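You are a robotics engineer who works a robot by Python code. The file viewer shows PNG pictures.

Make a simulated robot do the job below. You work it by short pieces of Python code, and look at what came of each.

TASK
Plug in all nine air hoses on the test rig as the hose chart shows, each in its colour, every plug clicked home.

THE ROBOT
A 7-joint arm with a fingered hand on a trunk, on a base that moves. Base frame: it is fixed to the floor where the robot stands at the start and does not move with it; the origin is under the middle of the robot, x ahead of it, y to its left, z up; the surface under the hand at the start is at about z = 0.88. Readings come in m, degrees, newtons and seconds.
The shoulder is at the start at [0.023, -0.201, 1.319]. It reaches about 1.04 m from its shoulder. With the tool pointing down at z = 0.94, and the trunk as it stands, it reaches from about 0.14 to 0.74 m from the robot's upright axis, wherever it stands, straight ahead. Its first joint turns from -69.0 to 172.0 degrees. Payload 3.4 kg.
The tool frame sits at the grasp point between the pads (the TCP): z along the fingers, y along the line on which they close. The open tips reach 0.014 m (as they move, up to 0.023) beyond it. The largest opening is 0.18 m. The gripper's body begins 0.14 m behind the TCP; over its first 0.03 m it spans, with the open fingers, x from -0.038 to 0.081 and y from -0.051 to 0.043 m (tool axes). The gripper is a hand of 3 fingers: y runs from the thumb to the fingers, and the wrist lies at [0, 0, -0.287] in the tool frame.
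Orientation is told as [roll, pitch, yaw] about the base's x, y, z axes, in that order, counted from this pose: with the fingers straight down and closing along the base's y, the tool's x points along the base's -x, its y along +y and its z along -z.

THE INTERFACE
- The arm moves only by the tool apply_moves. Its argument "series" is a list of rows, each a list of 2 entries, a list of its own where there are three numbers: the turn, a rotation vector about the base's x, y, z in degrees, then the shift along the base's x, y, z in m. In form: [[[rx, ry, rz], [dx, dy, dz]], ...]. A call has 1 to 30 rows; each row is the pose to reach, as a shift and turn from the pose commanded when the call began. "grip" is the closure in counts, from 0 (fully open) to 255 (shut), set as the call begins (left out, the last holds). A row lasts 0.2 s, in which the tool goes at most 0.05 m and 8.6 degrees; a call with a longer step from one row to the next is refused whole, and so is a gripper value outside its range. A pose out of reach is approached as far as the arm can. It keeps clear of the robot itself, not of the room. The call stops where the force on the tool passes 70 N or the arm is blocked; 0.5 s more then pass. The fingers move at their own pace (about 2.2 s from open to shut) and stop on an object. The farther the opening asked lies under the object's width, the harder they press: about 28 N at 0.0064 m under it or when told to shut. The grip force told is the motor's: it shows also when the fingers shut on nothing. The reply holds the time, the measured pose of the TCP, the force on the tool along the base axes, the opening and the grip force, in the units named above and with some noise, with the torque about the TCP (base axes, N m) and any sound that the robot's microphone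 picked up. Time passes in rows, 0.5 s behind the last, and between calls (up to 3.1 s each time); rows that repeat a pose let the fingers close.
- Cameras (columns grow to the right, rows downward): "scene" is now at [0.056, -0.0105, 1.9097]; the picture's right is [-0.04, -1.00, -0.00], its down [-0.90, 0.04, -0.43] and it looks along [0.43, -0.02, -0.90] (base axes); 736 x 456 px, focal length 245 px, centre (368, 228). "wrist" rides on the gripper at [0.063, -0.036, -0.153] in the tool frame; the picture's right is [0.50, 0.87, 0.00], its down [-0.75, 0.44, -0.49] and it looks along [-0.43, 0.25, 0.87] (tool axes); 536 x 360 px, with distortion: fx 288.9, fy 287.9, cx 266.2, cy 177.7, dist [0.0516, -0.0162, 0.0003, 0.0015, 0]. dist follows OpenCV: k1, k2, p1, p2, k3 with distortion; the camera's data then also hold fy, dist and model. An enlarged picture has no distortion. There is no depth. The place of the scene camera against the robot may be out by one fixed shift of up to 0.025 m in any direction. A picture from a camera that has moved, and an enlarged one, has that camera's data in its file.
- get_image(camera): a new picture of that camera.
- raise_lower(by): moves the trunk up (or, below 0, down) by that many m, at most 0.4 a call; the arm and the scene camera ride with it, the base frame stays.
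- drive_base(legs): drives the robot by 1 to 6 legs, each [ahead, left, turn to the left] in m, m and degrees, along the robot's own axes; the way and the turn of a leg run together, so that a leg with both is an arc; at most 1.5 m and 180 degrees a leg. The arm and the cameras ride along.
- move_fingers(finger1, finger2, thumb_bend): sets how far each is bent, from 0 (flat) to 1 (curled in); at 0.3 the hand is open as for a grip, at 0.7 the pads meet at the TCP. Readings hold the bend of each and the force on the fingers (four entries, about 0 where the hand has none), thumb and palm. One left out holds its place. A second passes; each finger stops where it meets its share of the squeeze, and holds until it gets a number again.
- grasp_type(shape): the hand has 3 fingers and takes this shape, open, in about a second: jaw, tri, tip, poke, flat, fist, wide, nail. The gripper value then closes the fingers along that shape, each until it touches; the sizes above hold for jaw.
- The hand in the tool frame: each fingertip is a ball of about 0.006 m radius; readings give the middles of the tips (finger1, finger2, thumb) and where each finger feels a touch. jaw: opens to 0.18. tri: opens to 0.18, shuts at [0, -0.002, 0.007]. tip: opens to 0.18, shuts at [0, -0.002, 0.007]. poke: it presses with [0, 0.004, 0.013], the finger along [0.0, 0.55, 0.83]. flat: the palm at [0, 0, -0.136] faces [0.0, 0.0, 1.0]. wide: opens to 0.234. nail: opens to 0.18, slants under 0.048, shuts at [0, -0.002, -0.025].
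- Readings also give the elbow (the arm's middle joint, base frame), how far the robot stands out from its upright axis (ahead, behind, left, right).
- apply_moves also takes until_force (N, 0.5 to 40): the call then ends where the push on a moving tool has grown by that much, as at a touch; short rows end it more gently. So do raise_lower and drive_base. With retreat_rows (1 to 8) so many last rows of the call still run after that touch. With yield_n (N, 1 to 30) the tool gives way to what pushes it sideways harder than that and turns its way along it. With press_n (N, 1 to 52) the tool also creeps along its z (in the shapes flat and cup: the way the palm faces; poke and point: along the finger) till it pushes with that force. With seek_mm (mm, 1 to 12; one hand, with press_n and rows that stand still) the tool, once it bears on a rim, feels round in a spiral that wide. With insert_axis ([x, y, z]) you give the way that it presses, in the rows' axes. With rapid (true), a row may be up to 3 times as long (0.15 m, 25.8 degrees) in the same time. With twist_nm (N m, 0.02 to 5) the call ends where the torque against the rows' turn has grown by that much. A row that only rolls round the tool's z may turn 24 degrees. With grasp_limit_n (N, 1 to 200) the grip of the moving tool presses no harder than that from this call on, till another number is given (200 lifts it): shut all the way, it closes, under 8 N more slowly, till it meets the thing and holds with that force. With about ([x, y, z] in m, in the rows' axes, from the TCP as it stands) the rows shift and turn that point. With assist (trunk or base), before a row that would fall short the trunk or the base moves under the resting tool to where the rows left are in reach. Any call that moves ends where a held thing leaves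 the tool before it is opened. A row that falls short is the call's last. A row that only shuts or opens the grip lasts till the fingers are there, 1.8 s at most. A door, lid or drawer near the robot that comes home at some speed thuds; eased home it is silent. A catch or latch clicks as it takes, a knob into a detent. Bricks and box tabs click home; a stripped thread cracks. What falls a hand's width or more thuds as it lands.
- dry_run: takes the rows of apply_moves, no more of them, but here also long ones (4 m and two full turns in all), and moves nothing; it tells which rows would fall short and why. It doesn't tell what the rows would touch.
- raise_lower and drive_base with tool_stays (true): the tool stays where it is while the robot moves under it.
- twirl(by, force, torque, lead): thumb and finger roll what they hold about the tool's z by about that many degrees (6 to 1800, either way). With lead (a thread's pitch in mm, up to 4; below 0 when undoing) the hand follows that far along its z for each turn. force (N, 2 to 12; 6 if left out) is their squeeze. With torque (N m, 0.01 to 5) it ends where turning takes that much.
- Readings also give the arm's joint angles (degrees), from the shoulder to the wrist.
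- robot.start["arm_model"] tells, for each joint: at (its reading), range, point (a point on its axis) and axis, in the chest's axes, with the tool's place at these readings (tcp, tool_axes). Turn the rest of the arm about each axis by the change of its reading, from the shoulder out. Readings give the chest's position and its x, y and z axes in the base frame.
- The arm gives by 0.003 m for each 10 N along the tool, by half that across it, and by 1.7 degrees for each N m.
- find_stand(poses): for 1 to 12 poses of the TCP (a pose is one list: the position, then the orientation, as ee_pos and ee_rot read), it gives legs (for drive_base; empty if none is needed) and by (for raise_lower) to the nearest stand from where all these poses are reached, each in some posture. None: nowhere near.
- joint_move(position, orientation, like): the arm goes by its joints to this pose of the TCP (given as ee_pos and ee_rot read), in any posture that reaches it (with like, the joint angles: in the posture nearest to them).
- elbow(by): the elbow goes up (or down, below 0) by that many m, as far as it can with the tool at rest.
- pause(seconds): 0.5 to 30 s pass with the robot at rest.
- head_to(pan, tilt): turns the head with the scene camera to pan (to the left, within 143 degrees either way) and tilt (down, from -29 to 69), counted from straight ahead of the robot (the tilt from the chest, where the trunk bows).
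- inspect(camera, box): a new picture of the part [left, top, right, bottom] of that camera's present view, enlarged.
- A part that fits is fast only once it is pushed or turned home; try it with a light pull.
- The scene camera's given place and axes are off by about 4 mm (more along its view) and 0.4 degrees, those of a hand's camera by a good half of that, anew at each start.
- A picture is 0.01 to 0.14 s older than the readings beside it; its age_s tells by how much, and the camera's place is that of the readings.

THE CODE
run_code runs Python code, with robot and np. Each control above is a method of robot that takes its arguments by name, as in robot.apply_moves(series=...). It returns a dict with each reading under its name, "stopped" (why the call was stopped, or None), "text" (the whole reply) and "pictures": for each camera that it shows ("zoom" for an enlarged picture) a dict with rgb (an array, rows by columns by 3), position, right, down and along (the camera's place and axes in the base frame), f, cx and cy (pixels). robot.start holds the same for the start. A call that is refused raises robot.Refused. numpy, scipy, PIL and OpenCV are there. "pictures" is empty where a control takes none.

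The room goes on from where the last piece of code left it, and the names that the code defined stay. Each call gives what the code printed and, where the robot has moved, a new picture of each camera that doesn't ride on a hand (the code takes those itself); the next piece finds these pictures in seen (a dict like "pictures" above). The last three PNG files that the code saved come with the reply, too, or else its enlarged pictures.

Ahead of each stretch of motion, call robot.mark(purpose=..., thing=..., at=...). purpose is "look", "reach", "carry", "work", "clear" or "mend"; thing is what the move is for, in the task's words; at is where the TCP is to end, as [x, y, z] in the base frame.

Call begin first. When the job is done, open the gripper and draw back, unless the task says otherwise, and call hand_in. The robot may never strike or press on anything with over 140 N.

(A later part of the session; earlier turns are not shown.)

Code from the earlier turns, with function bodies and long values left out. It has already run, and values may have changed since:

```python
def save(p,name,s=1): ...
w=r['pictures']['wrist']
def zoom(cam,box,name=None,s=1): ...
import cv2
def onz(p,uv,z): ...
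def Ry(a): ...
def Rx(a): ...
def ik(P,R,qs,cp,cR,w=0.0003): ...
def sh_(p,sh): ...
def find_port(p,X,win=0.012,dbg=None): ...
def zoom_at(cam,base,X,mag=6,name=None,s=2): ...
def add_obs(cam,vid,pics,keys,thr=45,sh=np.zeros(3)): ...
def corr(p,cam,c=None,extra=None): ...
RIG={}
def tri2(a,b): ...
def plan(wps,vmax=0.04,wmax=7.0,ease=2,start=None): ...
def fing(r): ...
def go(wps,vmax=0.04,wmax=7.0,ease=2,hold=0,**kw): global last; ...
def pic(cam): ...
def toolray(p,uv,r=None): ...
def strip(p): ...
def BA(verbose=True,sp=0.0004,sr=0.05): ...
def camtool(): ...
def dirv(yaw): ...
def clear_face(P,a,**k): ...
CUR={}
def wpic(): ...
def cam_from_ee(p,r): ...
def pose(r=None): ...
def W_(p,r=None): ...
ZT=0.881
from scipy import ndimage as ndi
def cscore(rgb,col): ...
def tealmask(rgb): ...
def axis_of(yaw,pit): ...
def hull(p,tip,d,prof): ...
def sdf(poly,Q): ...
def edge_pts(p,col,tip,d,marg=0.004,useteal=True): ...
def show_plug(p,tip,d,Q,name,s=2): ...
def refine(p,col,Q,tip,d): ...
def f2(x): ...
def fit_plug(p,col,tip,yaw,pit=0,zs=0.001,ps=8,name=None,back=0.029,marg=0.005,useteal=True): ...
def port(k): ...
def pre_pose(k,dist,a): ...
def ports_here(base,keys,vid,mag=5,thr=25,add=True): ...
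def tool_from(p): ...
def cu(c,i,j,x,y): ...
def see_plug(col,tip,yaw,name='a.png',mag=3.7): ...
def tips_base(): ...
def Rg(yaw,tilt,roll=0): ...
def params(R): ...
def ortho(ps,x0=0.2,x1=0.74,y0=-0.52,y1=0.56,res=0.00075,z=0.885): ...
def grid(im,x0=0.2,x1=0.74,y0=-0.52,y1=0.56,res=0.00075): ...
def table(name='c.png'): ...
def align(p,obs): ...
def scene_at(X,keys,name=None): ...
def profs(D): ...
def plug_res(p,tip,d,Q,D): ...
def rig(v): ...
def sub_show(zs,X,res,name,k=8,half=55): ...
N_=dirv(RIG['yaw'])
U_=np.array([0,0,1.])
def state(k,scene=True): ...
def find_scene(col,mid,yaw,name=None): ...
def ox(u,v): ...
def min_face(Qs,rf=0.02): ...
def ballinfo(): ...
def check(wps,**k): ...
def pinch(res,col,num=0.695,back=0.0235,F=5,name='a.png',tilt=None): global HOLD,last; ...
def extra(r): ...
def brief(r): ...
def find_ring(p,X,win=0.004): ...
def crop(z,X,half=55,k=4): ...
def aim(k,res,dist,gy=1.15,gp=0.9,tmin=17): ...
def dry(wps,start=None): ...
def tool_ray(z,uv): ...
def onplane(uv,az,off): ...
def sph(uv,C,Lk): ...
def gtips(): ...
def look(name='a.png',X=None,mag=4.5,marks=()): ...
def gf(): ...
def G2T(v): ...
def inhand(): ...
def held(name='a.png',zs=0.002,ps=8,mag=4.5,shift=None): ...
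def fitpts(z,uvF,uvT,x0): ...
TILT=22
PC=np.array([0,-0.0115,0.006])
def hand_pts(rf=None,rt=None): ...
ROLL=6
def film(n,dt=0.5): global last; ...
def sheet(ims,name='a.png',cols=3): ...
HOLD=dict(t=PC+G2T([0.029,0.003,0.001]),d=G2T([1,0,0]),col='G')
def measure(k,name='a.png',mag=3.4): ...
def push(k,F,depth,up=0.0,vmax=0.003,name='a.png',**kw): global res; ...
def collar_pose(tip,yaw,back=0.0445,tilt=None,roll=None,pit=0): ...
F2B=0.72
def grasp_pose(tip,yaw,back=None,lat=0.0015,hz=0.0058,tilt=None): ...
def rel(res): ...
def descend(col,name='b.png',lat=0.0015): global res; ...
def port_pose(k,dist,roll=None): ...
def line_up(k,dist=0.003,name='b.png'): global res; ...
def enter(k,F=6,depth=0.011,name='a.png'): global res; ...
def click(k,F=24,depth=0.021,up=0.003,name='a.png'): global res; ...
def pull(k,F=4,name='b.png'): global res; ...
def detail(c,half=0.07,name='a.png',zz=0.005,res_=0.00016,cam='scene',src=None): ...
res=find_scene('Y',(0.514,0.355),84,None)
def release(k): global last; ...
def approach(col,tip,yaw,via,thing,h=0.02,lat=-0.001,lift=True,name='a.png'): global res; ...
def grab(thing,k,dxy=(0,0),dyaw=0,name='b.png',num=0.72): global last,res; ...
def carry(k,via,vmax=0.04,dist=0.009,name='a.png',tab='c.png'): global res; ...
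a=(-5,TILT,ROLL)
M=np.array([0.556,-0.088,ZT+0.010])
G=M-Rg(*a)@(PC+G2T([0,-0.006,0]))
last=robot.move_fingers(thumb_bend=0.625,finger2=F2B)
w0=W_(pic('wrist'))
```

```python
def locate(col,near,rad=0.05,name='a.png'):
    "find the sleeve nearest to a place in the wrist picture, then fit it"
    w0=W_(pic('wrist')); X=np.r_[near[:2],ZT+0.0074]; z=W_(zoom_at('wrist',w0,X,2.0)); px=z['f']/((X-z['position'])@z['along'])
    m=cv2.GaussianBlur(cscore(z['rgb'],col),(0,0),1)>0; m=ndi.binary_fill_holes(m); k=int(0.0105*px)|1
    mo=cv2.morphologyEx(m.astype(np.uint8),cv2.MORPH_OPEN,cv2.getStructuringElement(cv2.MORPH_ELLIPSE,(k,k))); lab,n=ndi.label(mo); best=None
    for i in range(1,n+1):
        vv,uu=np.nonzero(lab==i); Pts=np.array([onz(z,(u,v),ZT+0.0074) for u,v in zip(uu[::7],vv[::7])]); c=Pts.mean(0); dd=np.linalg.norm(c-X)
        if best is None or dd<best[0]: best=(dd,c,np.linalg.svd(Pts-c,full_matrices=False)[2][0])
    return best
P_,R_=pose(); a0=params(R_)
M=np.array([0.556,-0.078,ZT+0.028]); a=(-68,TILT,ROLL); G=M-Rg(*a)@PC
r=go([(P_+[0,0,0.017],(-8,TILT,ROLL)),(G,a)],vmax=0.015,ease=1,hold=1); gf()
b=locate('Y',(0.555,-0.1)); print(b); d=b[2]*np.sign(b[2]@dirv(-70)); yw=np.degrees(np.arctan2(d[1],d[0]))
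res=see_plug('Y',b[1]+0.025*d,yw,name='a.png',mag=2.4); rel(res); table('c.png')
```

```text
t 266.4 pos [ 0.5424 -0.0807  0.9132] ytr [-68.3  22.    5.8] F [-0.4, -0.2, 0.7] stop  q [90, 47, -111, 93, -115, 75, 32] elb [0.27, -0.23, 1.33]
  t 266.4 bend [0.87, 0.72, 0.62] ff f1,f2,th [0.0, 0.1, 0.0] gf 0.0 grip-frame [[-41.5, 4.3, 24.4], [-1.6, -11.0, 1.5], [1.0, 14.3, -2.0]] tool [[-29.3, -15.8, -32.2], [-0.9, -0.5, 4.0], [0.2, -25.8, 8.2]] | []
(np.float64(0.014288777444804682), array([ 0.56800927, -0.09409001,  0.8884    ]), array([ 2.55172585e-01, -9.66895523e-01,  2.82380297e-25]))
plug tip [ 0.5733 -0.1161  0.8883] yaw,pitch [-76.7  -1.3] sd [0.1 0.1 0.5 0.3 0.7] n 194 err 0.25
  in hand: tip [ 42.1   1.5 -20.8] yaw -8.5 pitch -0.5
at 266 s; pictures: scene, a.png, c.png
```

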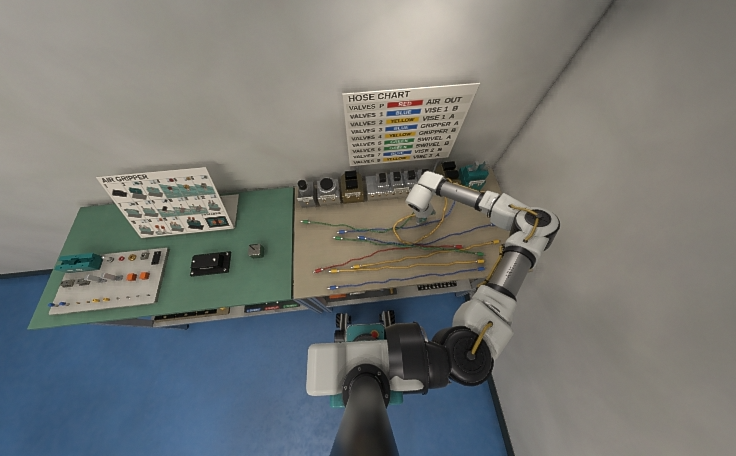

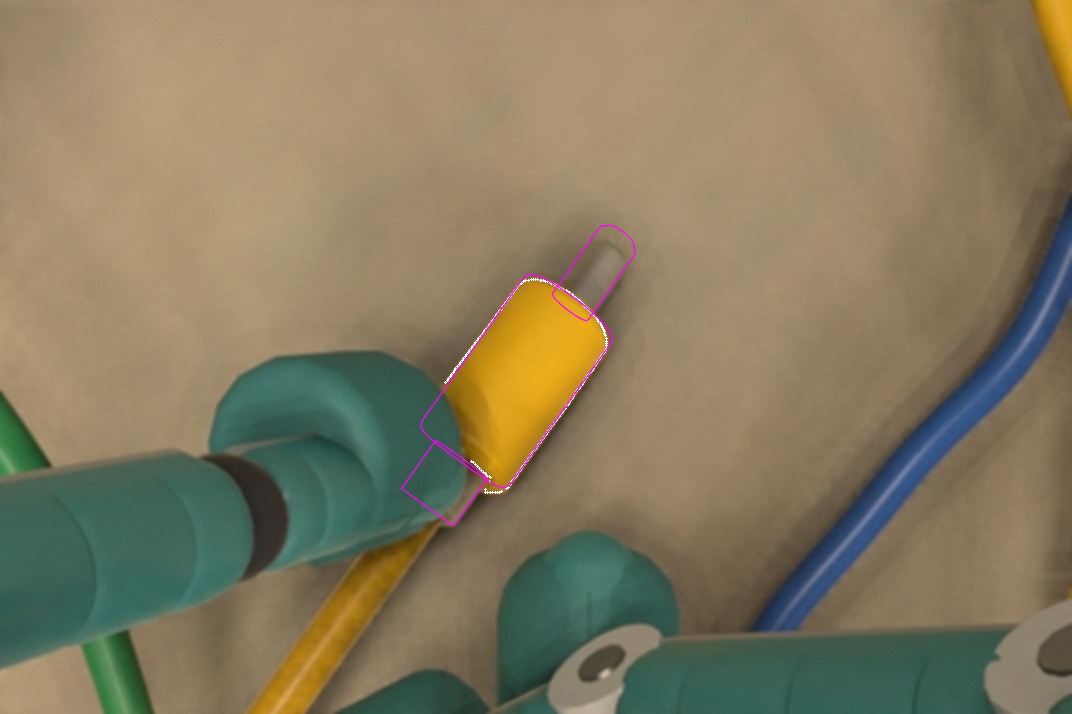

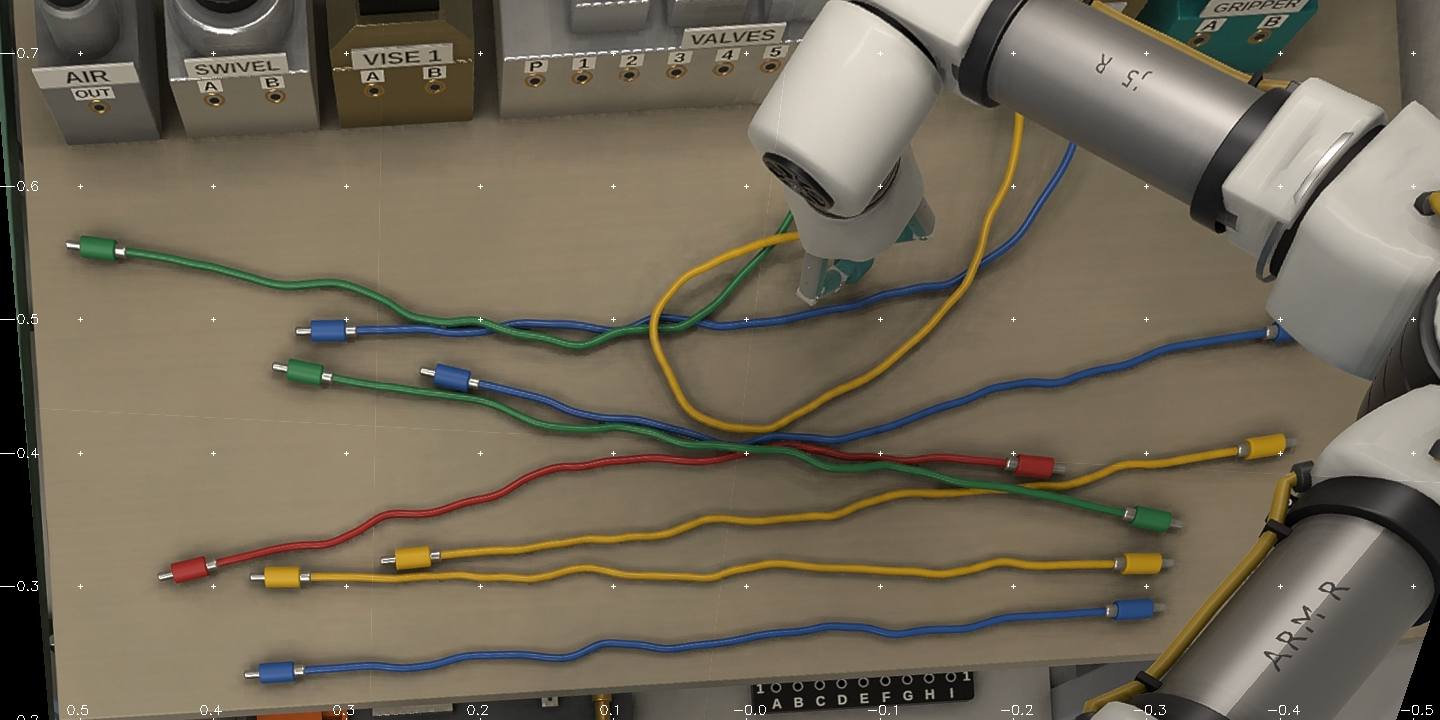

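```python
def see_free(col,tip,yaw,pit=-5,name='a.png',mag=3.2):
    "plug on the table with its front edge down and its rear possibly lifted"
    z=W_(zoom_at('wrist',W_(w),np.array(tip)-0.022*dirv(yaw),mag)); CUR['z']=z
    t=np.r_[tip[:2],ZT+0.0075+0.0125*np.sin(np.radians(pit))]
    return fit_plug(z,col,t,yaw,pit=pit,zs=0.0005,ps=15,name=name,marg=0.008,back=0.0125)
res=see_free('Y',res[0],res[1],-10); rel(res); print('collar height',(res[0]-0.042*axis_of(res[1],res[2]))[2]-ZT)
z=W_(zoom('wrist',[0,60,400,330])); save(z,'b.png',2)
```

```text
plug tip [ 0.5726 -0.1141  0.8859] yaw,pitch [-77.4 -16. ] sd [0.1 0.1 0.3 0.2 0.8] n 196 err 0.13
  in hand: tip [ 39.9   1.4 -23.2] yaw -10.7 pitch -15.1
collar height 0.016468153027208388
at 266 s; pictures: a.png, b.png
```

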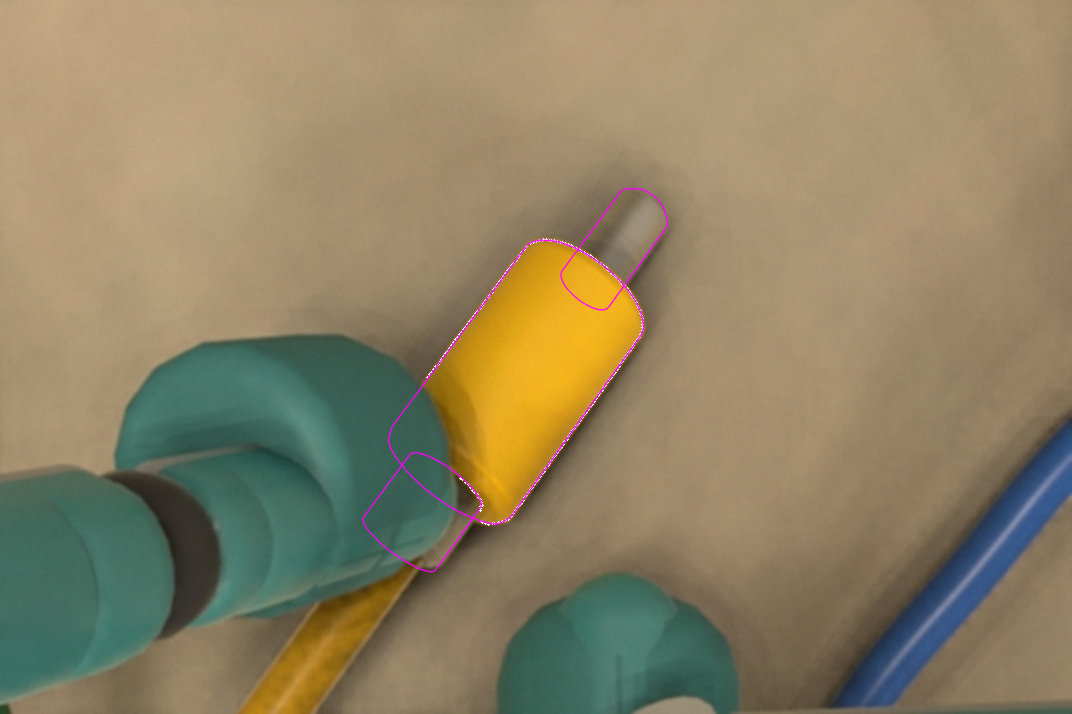

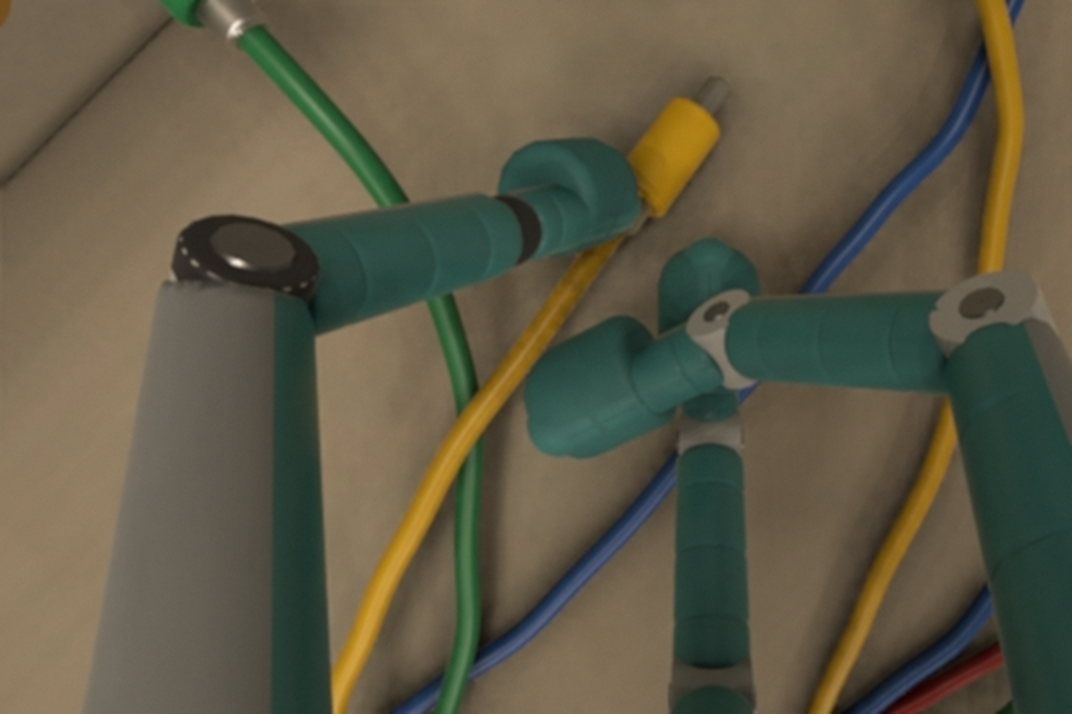

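```python
def pose_on(res,back=0.0415,lat=0.0,up=0.0):
    "hand pose that has the plug's tip at (back,lat,up) in the grip frame, the plug along the grip's forward axis"
    a=(res[1],TILT+res[2],ROLL); return res[0]-Rg(*a)@(PC+G2T([back,lat,up])),a
G,a=pose_on((res[0],res[1],res[2]+2),back=0.043,lat=0.001,up=-0.0015); print(G,a)
robot.mark(purpose='reach',thing='yellow plug for VALVES 8',at=G.tolist())
r=go([(G+[0,0,0.012],a),(G,a)],vmax=0.005,wmax=5,ease=1,hold=1); gf()
res=see_free('Y',res[0],res[1],res[2]); rel(res)
```

```text
[ 0.54940049 -0.07604677  0.90228779] (np.float64(-77.37698332305226), np.float64(7.970186231795001), 6)
t 268.2 pos [ 0.5503 -0.0764  0.9026] ytr [-77.3   7.9   6.1] F [0.4, -0.7, 0.1] stop  q [89, 51, -109, 85, -100, 68, 26] elb [0.25, -0.25, 1.32]
  t 268.2 bend [0.87, 0.72, 0.62] ff f1,f2,th [0.1, 0.0, 0.0] gf 0.0 grip-frame [[-41.5, 4.3, 24.4], [-1.6, -11.0, 1.5], [1.0, 14.3, -2.0]] tool [[-29.3, -15.8, -32.2], [-0.9, -0.5, 4.0], [0.2, -25.8, 8.2]] | []
plug tip [ 0.573  -0.1138  0.8855] yaw,pitch [-77.3 -16.3] sd [0.1 0.1 0.3 0.2 0.8] n 278 err 0.12
  in hand: tip [42.5  0.6 -2.3] yaw -1.7 pitch -2.2
at 268 s; pictures: scene, a.png
```

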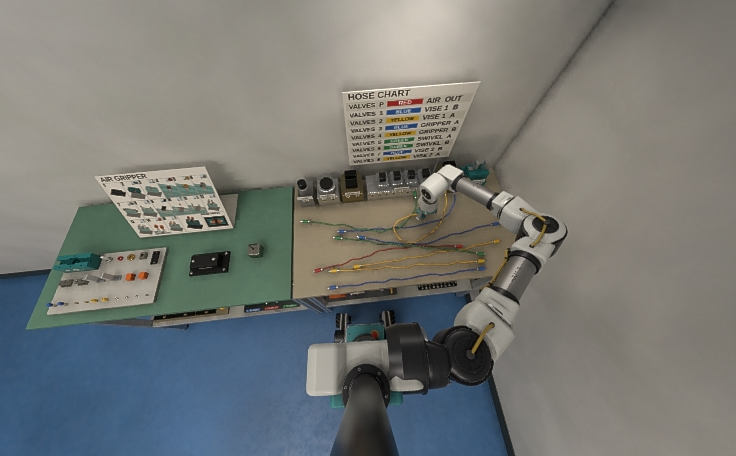

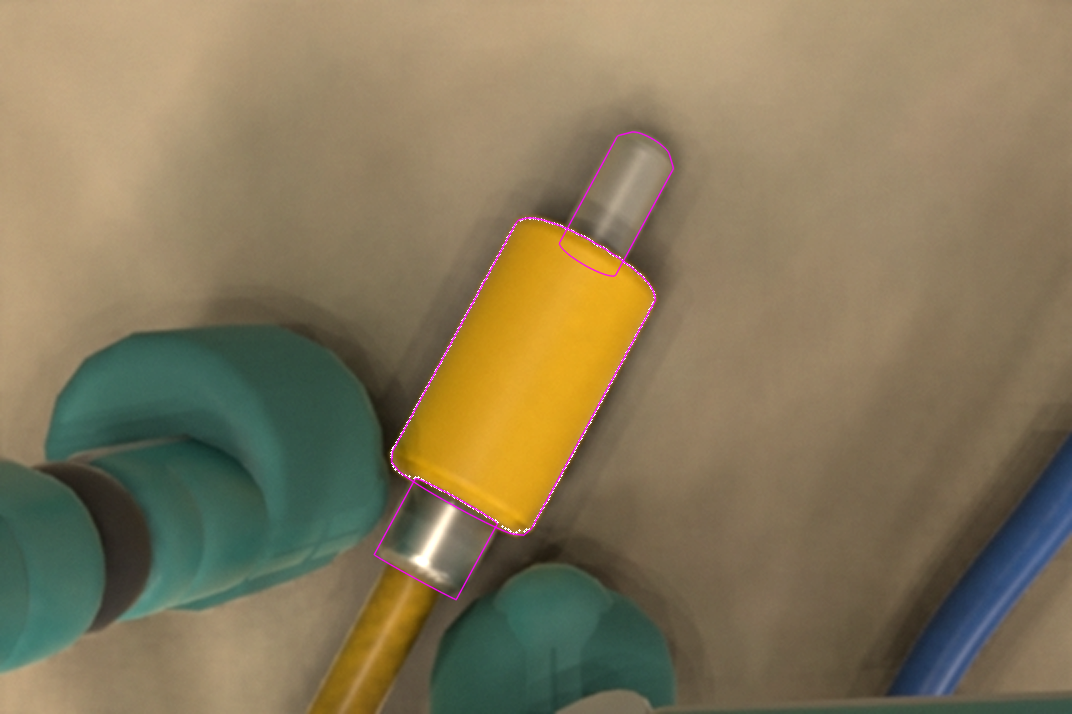

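```python
P_,R_=pose(); a=tuple(params(R_))
r=go([(P_+axis_of(res[1],res[2])*0.002-U_*0.0005,a)],vmax=0.004,ease=0); res=see_free('Y',res[0],res[1],res[2],name=None); rel(res)
last=robot.move_fingers(thumb_bend=0.72); gf()
P_,R_=pose(); robot.mark(purpose='carry',thing='yellow plug to VALVES 8',at=(port('8')-N_*0.05).tolist())
r=go([(P_+[-0.006,-0.012,0.018],(-70,18,ROLL))],vmax=0.009,wmax=4,ease=1); gf()
HOLD['t']=PC+G2T([0.042,-0.009,-0.001]); HOLD['d']=G2T(axis_of(-3,-1)); res=held('a.png',mag=3.0)
```

```text
t 268.8 pos [ 0.5498 -0.0779  0.902 ] ytr [-77.2   8.    6.1] F [0.8, -0.5, -0.1] stop  q [89, 51, -109, 85, -100, 68, 26] elb [0.25, -0.25, 1.32]
plug tip [ 0.5724 -0.1143  0.8862] yaw,pitch [-77.3 -15.7] sd [0.1 0.1 0.4 0.2 0.8] n 271 err 0.18
  in hand: tip [41.2  0.7 -1.4] yaw -1.7 pitch -1.6
  t 269.8 bend [0.87, 0.71, 0.69] ff f1,f2,th [0.0, 10.2, 9.3] gf 10.0 grip-frame [[-41.5, 4.3, 24.4], [-1.0, -16.1, 0.6], [1.4, -0.6, -3.1]] tool [[-29.3, -15.8, -32.2], [-0.7, 4.6, 5.1], [0.1, -10.9, 9.4]] | ['touch: [-, [-0.0015, 0.0006, 0.0079], [0.0004, -0.0076, 0.0095]]']
t 271.2 pos [ 0.5448 -0.0895  0.9195] ytr [-70.1  18.1   6. ] F [0.2, -0.6, -0.3] stop  q [92, 50, -112, 91, -109, 72, 29] elb [0.26, -0.25, 1.34]
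  t 271.2 bend [0.87, 0.71, 0.69] ff f1,f2,th [0.0, 11.0, 10.0] gf 10.4 grip-frame [[-41.5, 4.3, 24.4], [-1.3, -14.6, 0.1], [0.7, 0.9, -2.7]] tool [[-29.3, -15.8, -32.2], [-1.2, 3.1, 5.4], [-0.4, -12.4, 8.8]] | ['touch: [-, [-0.0012, -0.0003, 0.0095], [-0.0001, -0.0073, 0.0089]]']
plug tip [ 0.5583 -0.1309  0.9111] yaw,pitch [-78.8  -2.2] sd [0.1 0.1 0.5 0.2 1.2] n 199 err 0.16
  in hand: tip [ 41.7 -13.8   0.3] yaw -8.9 pitch 2.6
at 271 s; pictures: scene, a.png
```

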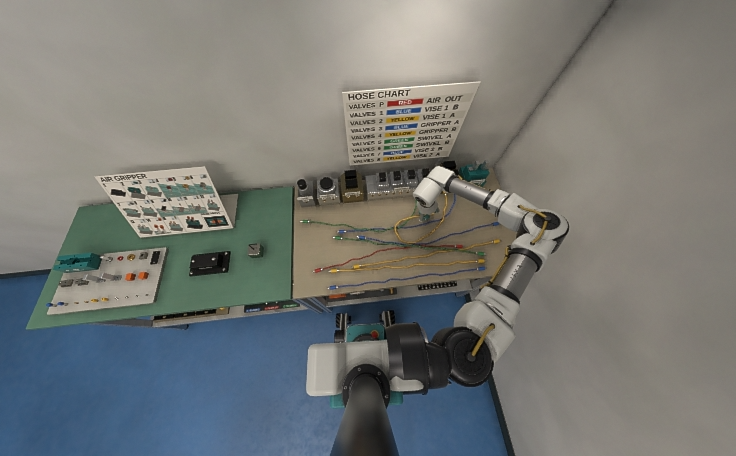

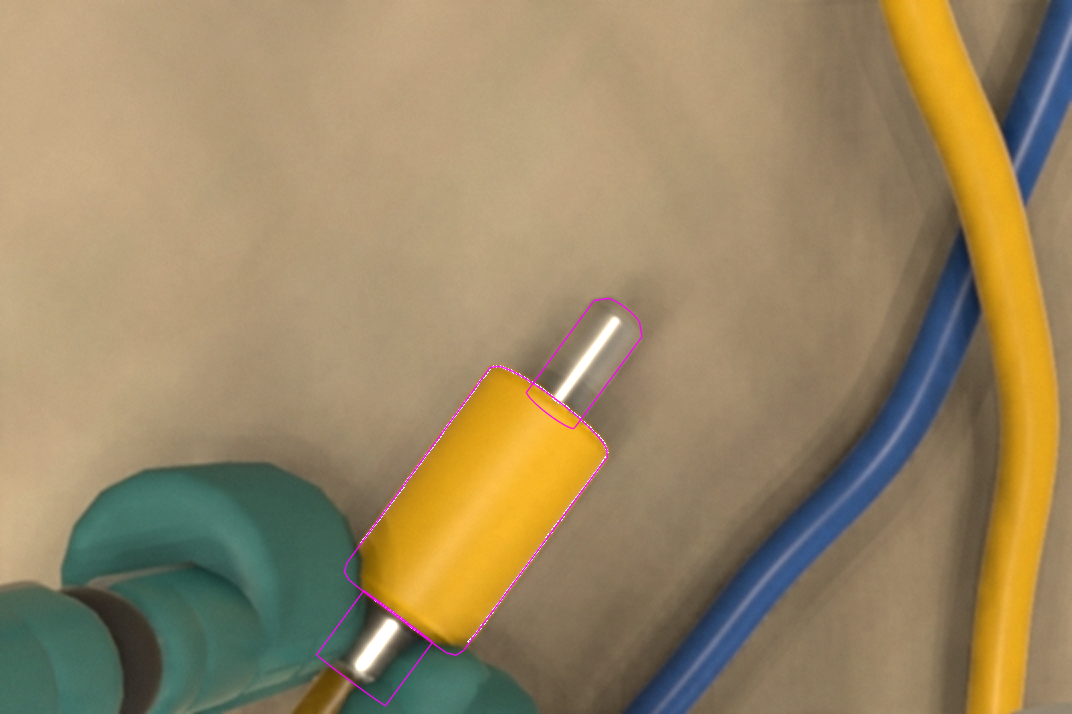

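```python
wps=[(np.array([0.505,-0.118,0.932]),(-48,20,ROLL)),(np.array([0.525,-0.138,0.932]),(-15,20,ROLL)),(np.array([0.575,-0.13,0.932]),(8,20,ROLL))]
if check(wps,vmax=0.02):
    r=go(wps,vmax=0.02,hold=1); gf(); table('c.png'); res=held('a.png',mag=2.6)
```

```text
14 rows; face room 73 mm; every row is in reach
t 274.6 pos [ 0.5723 -0.1299  0.9343] ytr [ 8.3 20.2  6.2] F [0.7, -0.5, -0.4] stop  q [94, 65, -115, 86, -85, 47, -79] elb [0.17, -0.31, 1.34]
  t 274.6 bend [0.87, 0.71, 0.69] ff f1,f2,th [0.1, 13.1, 11.2] gf 12.6 grip-frame [[-41.5, 4.3, 24.4], [-2.0, -13.9, 0.3], [0.7, 1.2, -2.6]] tool [[-29.3, -15.8, -32.2], [-1.7, 2.4, 5.0], [-0.3, -12.7, 8.7]] | ['touch: [-, [-0.0019, -0.0018, 0.0087], [-0.0017, -0.0083, 0.0092]]']
plug tip [ 0.614  -0.1323  0.9206] yaw,pitch [-11.3  -5.1] sd [0.2 0.1 0.5 0.3 1.3] n 208 err 0.21
  in hand: tip [ 39.  -21.3  -5.8] yaw -19.9 pitch -1.4
at 275 s; pictures: scene, c.png, a.png
```

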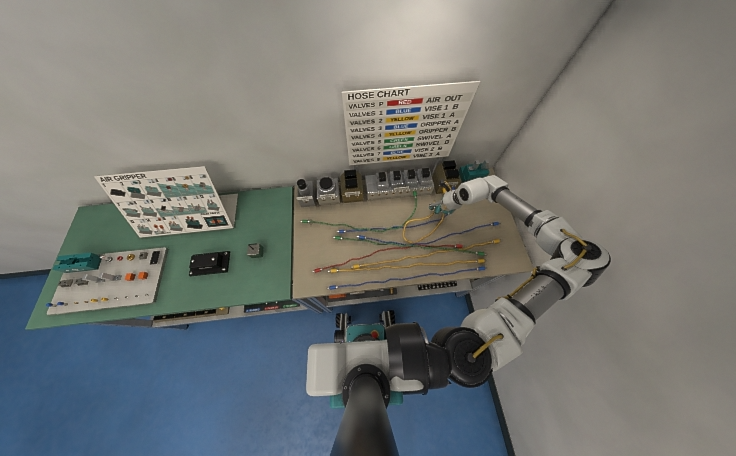

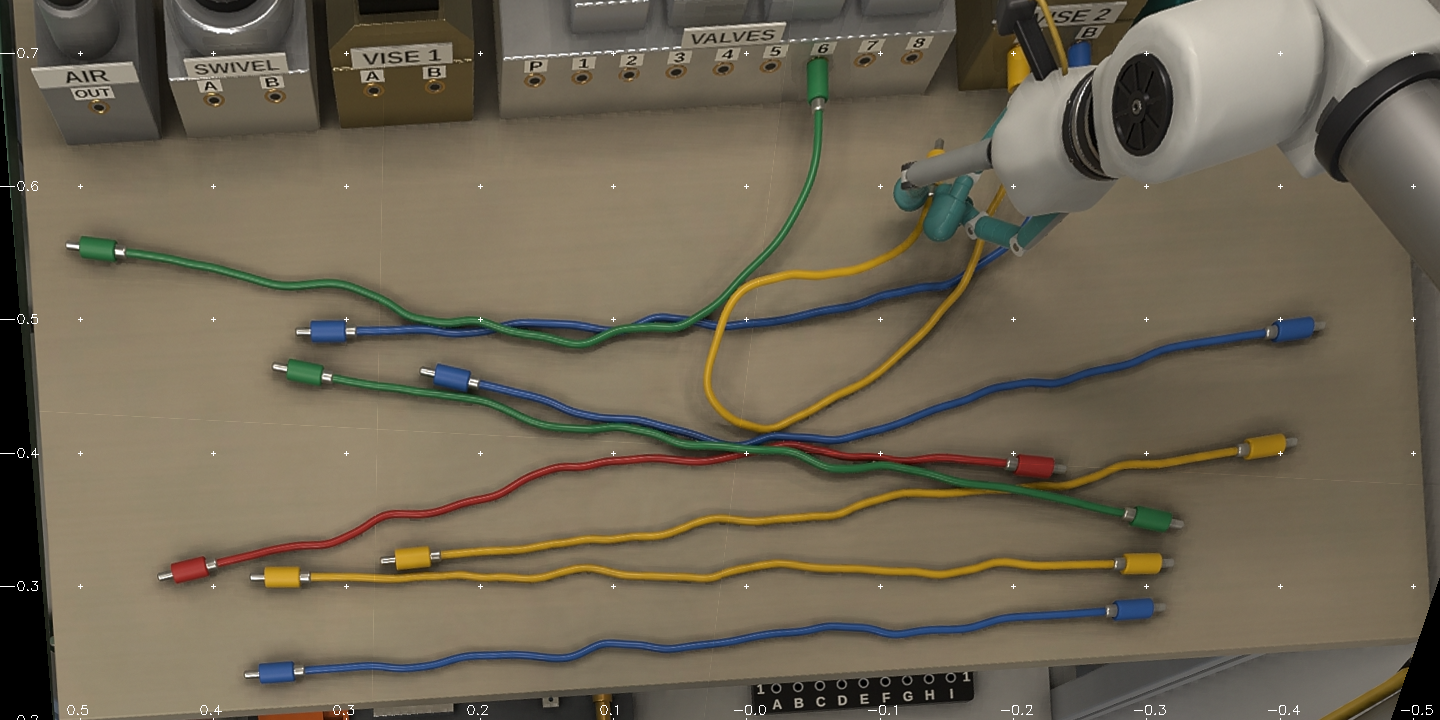

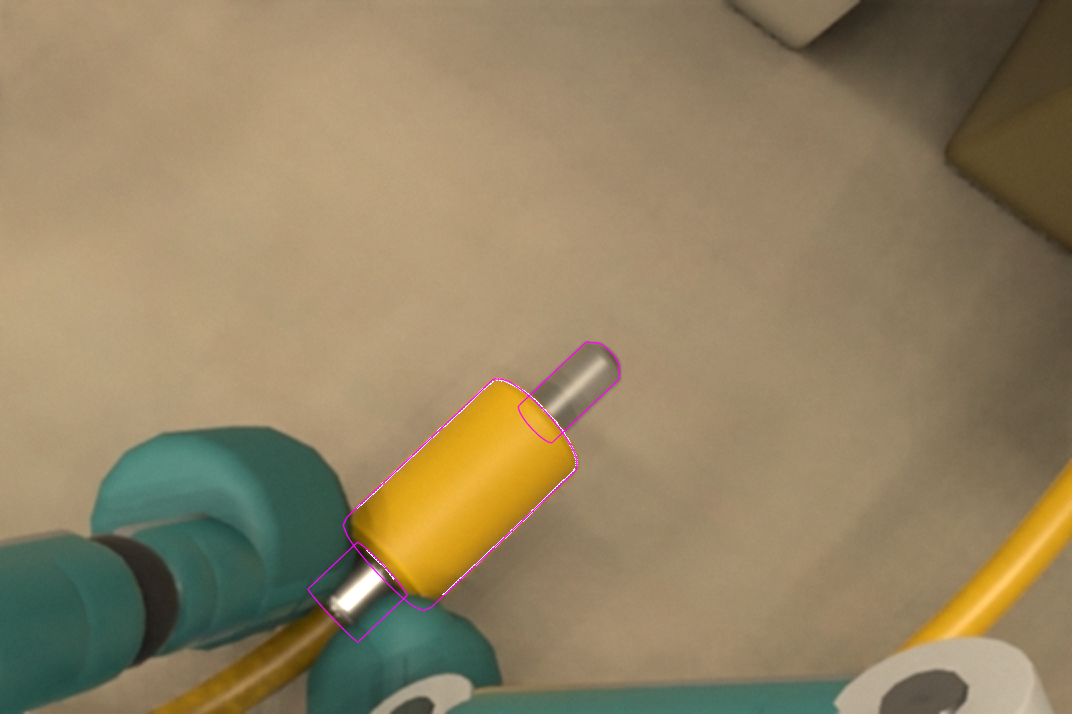

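```python
carry('8',[],vmax=0.015,dist=0.010,tab=None)
```

```text
7 rows; face room 29 mm; every row is in reach
t 276.5 pos [ 0.6212 -0.1207  0.9341] ytr [23.5 25.7  5.9] F [0.4, -1.5, -0.2] stop  q [87, 62, -110, 76, -73, 44, -106] elb [0.2, -0.3, 1.32]
  t 276.5 bend [0.87, 0.71, 0.69] ff f1,f2,th [0.0, 13.4, 11.2] gf 13.2 grip-frame [[-41.5, 4.3, 24.4], [-2.0, -13.9, 0.3], [0.7, 1.2, -2.6]] tool [[-29.3, -15.8, -32.2], [-1.7, 2.4, 5.0], [-0.3, -12.7, 8.7]] | ['touch: [-, [-0.0015, -0.0002, 0.0091], [-0.0007, -0.0091, 0.0084]]']
  rings ['8'] camera shift [-0.4  0.2 -0. ] res [-0.  0.]
plug tip [ 0.6627 -0.1121  0.9261] yaw,pitch [3.3 2. ] sd [0.1 0.1 0.5 0.2 1.2] n 172 err 0.11
  in hand: tip [ 39.  -21.2  -4.2] yaw -19.9 pitch 0.5
  => to port (fwd,left,up) [8.3 1.3 0.1] yaw err -0.3 pitch 2.0
at 276 s; pictures: scene, a.png
```

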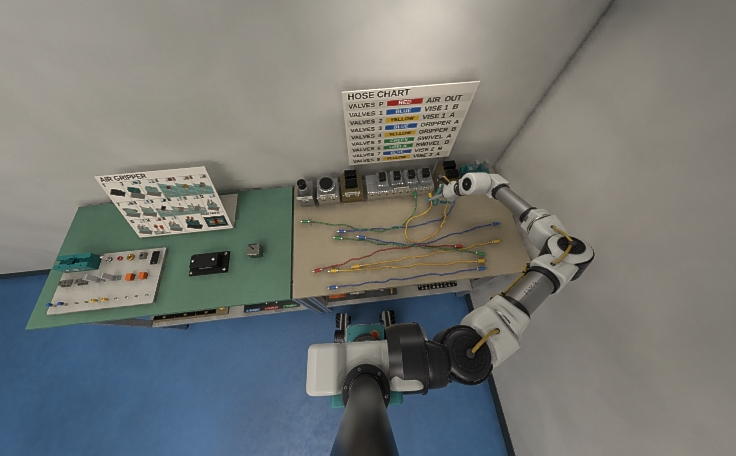

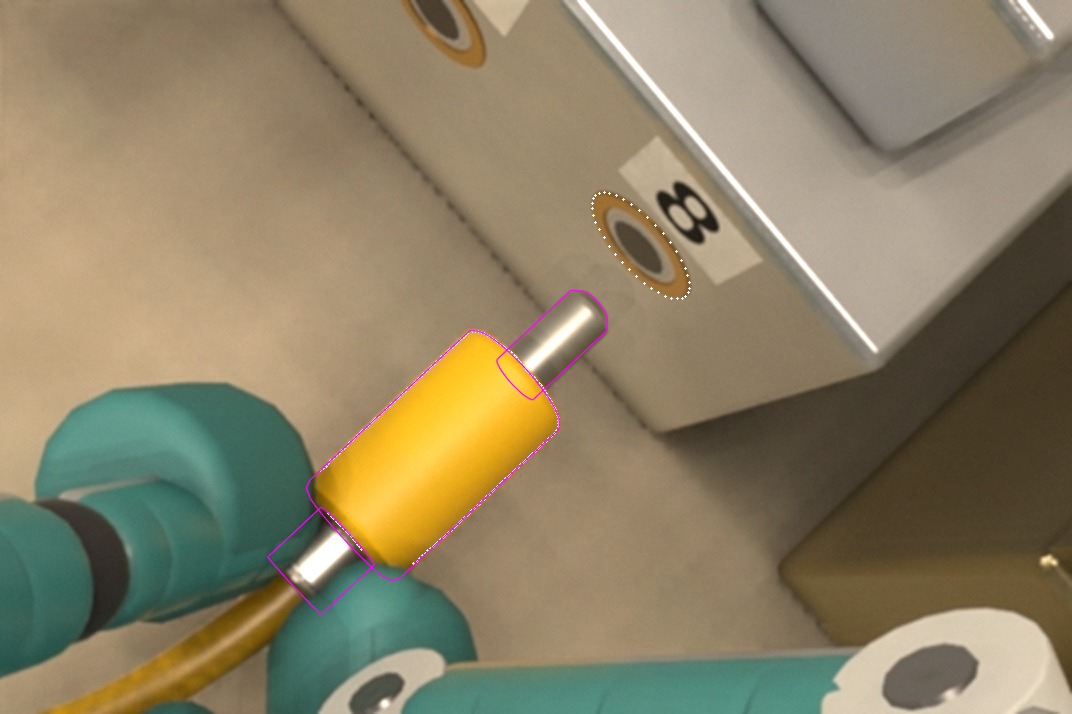

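```python
robot.mark(purpose='work',thing='yellow plug into VALVES 8',at=(port_pose('8',-0.012)[0]).tolist())
v=enter('8',name='b.png')
if v[0]<-0.0035 and abs(res[1]-RIG['yaw'])<7 and abs(res[2])<7:
    ok=click('8',F=24,up=0.001)
```

```text
t 278.7 pos [ 0.6352 -0.1185  0.9345] ytr [23.5 25.7  5.9] F [-2.5, -0.9, 0.1] stop stopped in row 7: the force on the tool changed by as much a q [86, 60, -109, 72, -71, 45, -108] elb [0.2, -0.29, 1.31]
  t 278.7 bend [0.87, 0.71, 0.7] ff f1,f2,th [0.1, 11.7, 9.5] gf 11.0 grip-frame [[-41.5, 4.3, 24.4], [-2.1, -15.2, 0.0], [1.1, -0.9, -2.5]] tool [[-29.3, -15.8, -32.2], [-1.9, 3.7, 5.2], [0.1, -10.6, 8.7]] | ['touch: [-, [-0.0017, 0.0023, 0.0091], [-0.0013, -0.0067, 0.0093]]']
  rings ['7'] camera shift [0.4 0.1 0. ] res [ 0. -0.]
plug tip [ 0.6777 -0.1097  0.9251] yaw,pitch [6.  0.2] sd [0.1 0.1 0.4 0.2 1.1] n 164 err 0.11
  in hand: tip [ 39.2 -21.2  -5.6] yaw -17.4 pitch -1.7
  => to port (fwd,left,up) [-6.8 -0.2  1.1] yaw err 2.4 pitch 0.2
t 281.2 pos [ 0.6385 -0.1149  0.9327] ytr [23.7 24.6  6.2] F [-13.2, -1.2, 2.1] stop stopped in row 8: the force on the tool changed by as much a q [86, 58, -108, 70, -70, 46, -109] elb [0.22, -0.29, 1.31]
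  t 281.2 bend [0.87, 0.7, 0.7] ff f1,f2,th [0.0, 13.4, 7.4] gf 10.2 grip-frame [[-41.5, 4.3, 24.4], [-2.7, -19.2, -0.8], [0.7, -3.1, -2.3]] tool [[-29.3, -15.8, -32.2], [-2.8, 7.7, 5.7], [-0.2, -8.4, 8.4]] | ['touch: [-, [0.0002, 0.0056, 0.0077], [0.001, -0.0048, 0.0099]]']
  rings ['7'] camera shift [-0.2 -0.4 -0. ] res [0. 0.]
plug tip [ 0.6794 -0.1096  0.9256] yaw,pitch [4.9 2.4] sd [0.1 0.1 0.5 0.2 1.1] n 154 err 0.14
  in hand: tip [ 37.3 -23.5  -2.1] yaw -18.4 pitch 2.0
  => to port (fwd,left,up) [-8.5 -0.1  0.6] yaw err 1.4 pitch 2.4
at 281 s; pictures: scene, b.png, a.png
```

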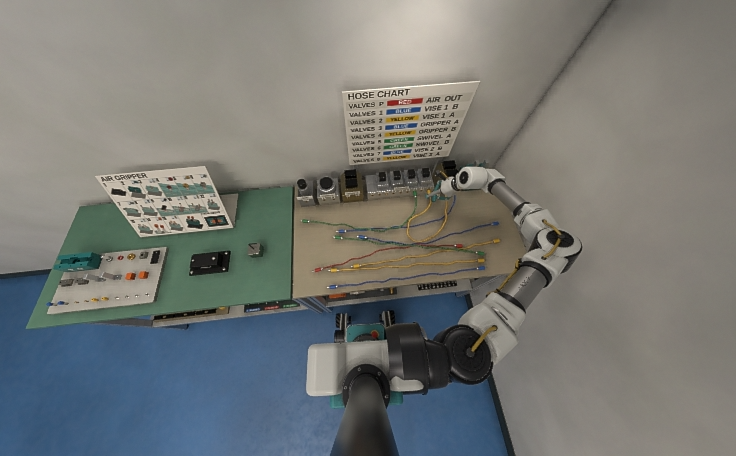

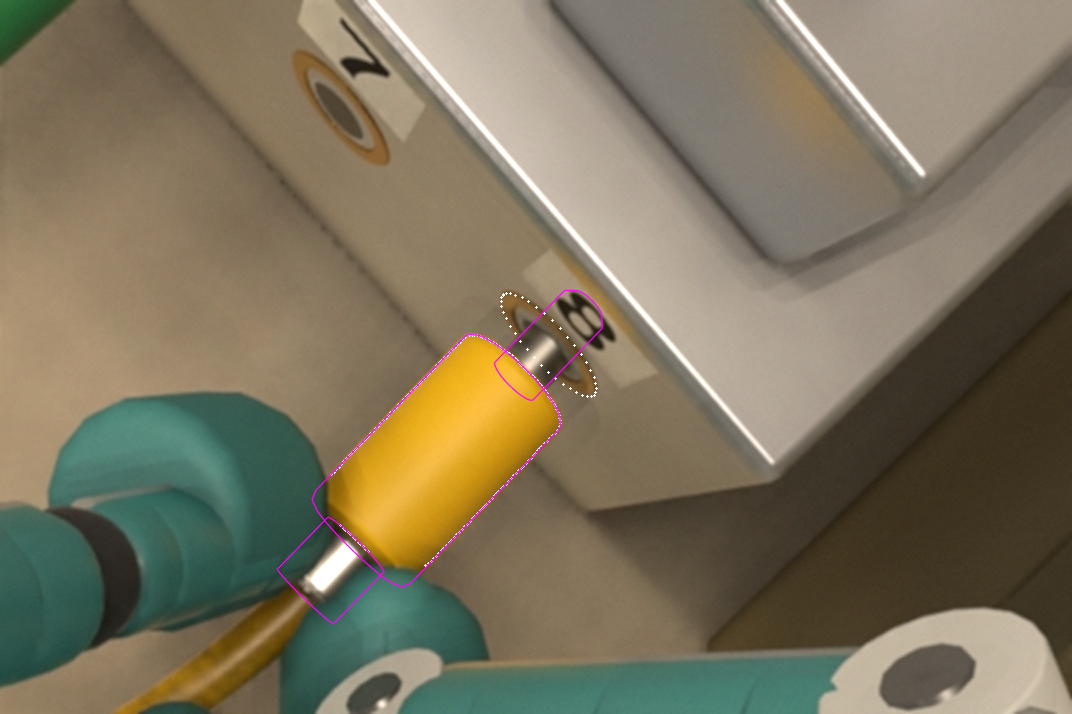

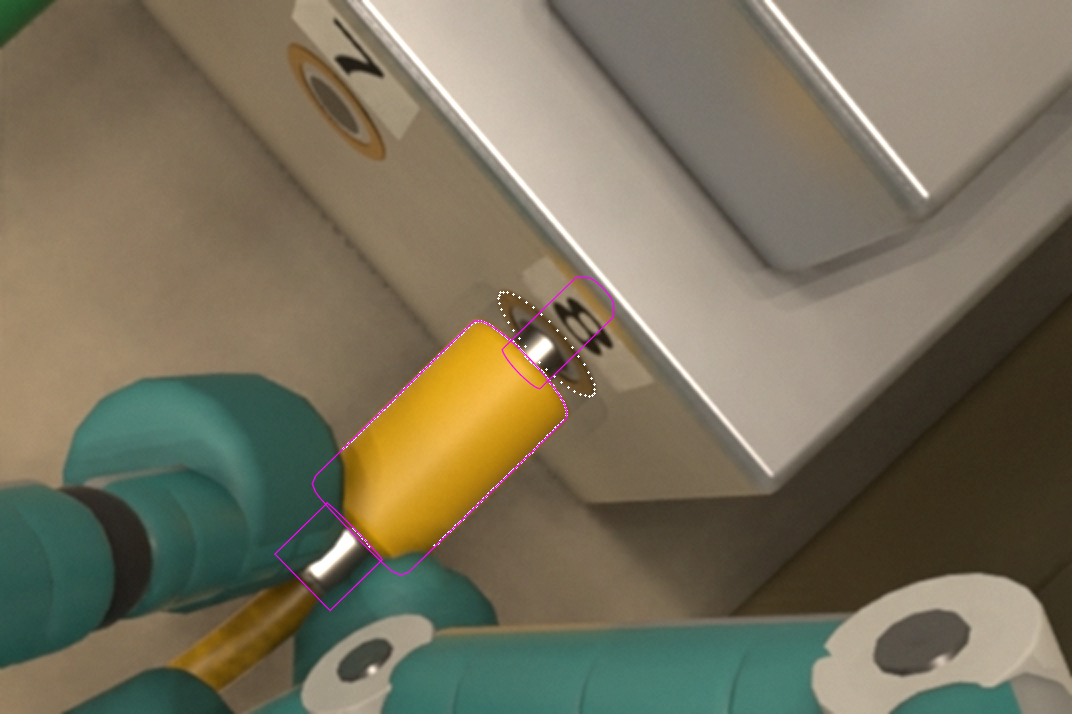

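```python
ok=click('8',F=23,up=0.001,depth=0.019)
```

```text
t 283.3 pos [ 0.656  -0.1145  0.939 ] ytr [24.  24.8  6. ] F [-17.0, -4.4, 8.0] stop  q [86, 55, -107, 66, -69, 48, -110] elb [0.23, -0.27, 1.31]
  >> heard: snap
  t 283.3 bend [0.87, 0.66, 0.69] ff f1,f2,th [0.0, 16.9, 10.0] gf 13.9 grip-frame [[-41.5, 4.3, 24.4], [-15.0, -11.4, -6.9], [1.0, -2.9, -1.4]] tool [[-29.3, -15.8, -32.2], [-16.5, -0.1, 6.8], [0.4, -8.6, 7.7]] | ['touch: [-, [-0.0152, -0.0014, 0.0092], [-0.0024, -0.0071, 0.0101]]']
  rings ['7'] camera shift [-0.5 -0.4 -0. ] res [-0.   0.1]
plug tip [ 0.68   -0.1144  0.9205] yaw,pitch [-17.8 -11.4] sd [0.4 0.2 1.6 0.5 3.1] n 267 err 4.57
  in hand: tip [ 19.5 -22.8 -12.9] yaw -42.8 pitch -9.5
  => to port (fwd,left,up) [-8.8  4.6  5.7] yaw err -21.4 pitch -11.4
at 283 s; pictures: scene, a.png
```

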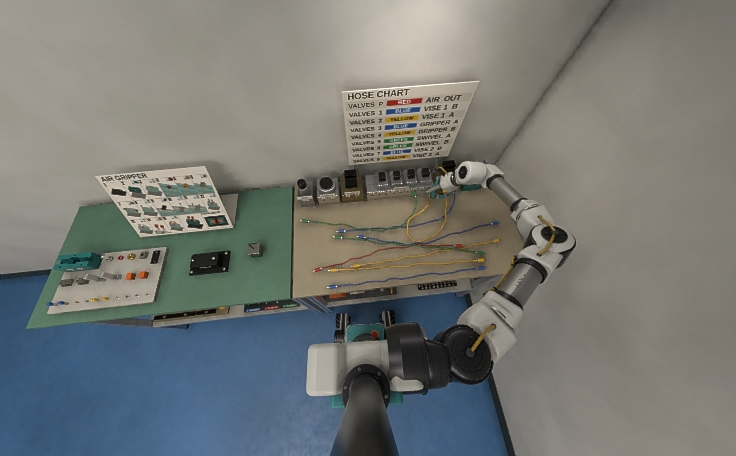

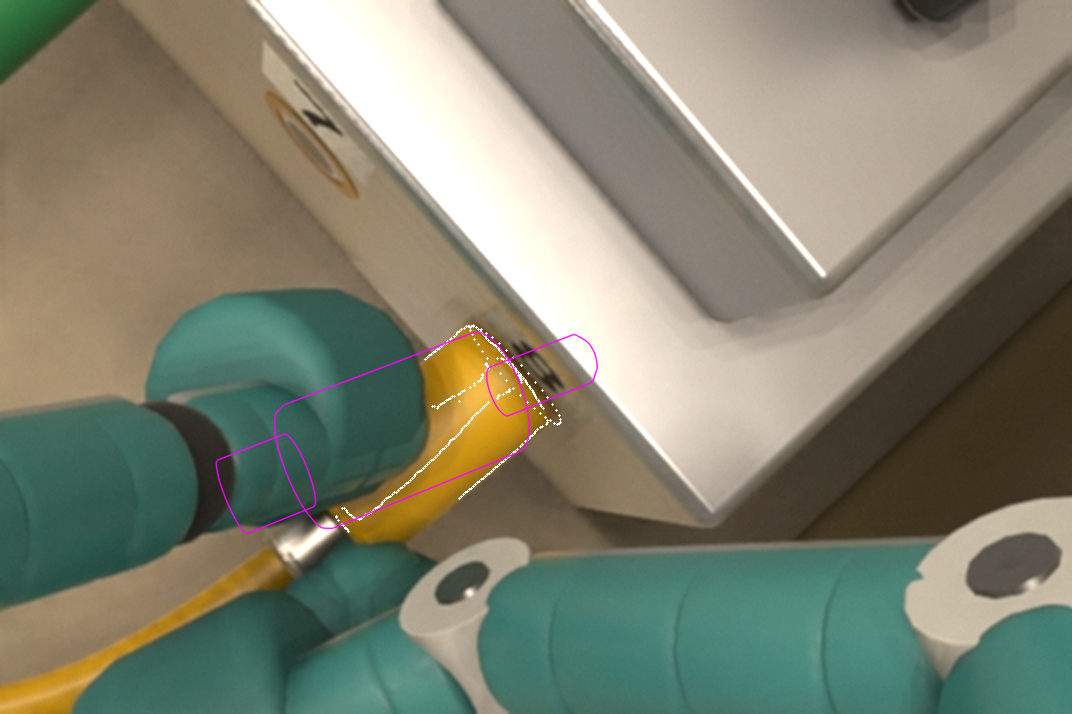

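```python
P_,R_=pose(); a=tuple(params(R_))
r=go([(P_-N_*0.025-U_*0.004,a)],vmax=0.004,ease=0,hold=2); gf()
P_,R_=pose(); HOLD['t']=R_.T@(port('8')+N_*0.012-P_); HOLD['d']=R_.T@N_; res=measure('8','a.png',mag=2.6)
```

```text
t 285.2 pos [ 0.6445 -0.1105  0.9373] ytr [23.7 26.1  5.7] F [7.1, 1.1, 4.4] stop  q [86, 59, -107, 72, -72, 45, -107] elb [0.21, -0.29, 1.31]
  >> mean force: [6.85, 0.65, 4.18]
  t 285.2 bend [0.87, 0.68, 0.71] ff f1,f2,th [0.1, 11.8, 13.4] gf 13.0 grip-frame [[-41.5, 4.3, 24.4], [-8.5, -17.6, -4.2], [0.2, -6.1, -1.3]] tool [[-29.3, -15.8, -32.2], [-9.4, 6.1, 6.7], [-0.3, -5.4, 7.3]] | ['touch: [-, [-0.0105, 0.0054, 0.0126], [-0.0018, -0.0023, 0.0087]]']
  rings ['7'] camera shift [ 0.1 -0.6 -0. ] res [0. 0.]
plug tip [ 0.6823 -0.1096  0.9254] yaw,pitch [1.6 2.4] sd [0.2 0.2 1.  0.4 1.7] n 309 err 0.55
  in hand: tip [ 32.  -26.4  -7.4] yaw -21.7 pitch 0.7
  => to port (fwd,left,up) [-11.4   0.    0.8] yaw err -2.0 pitch 2.4
at 285 s; pictures: scene, a.png
```

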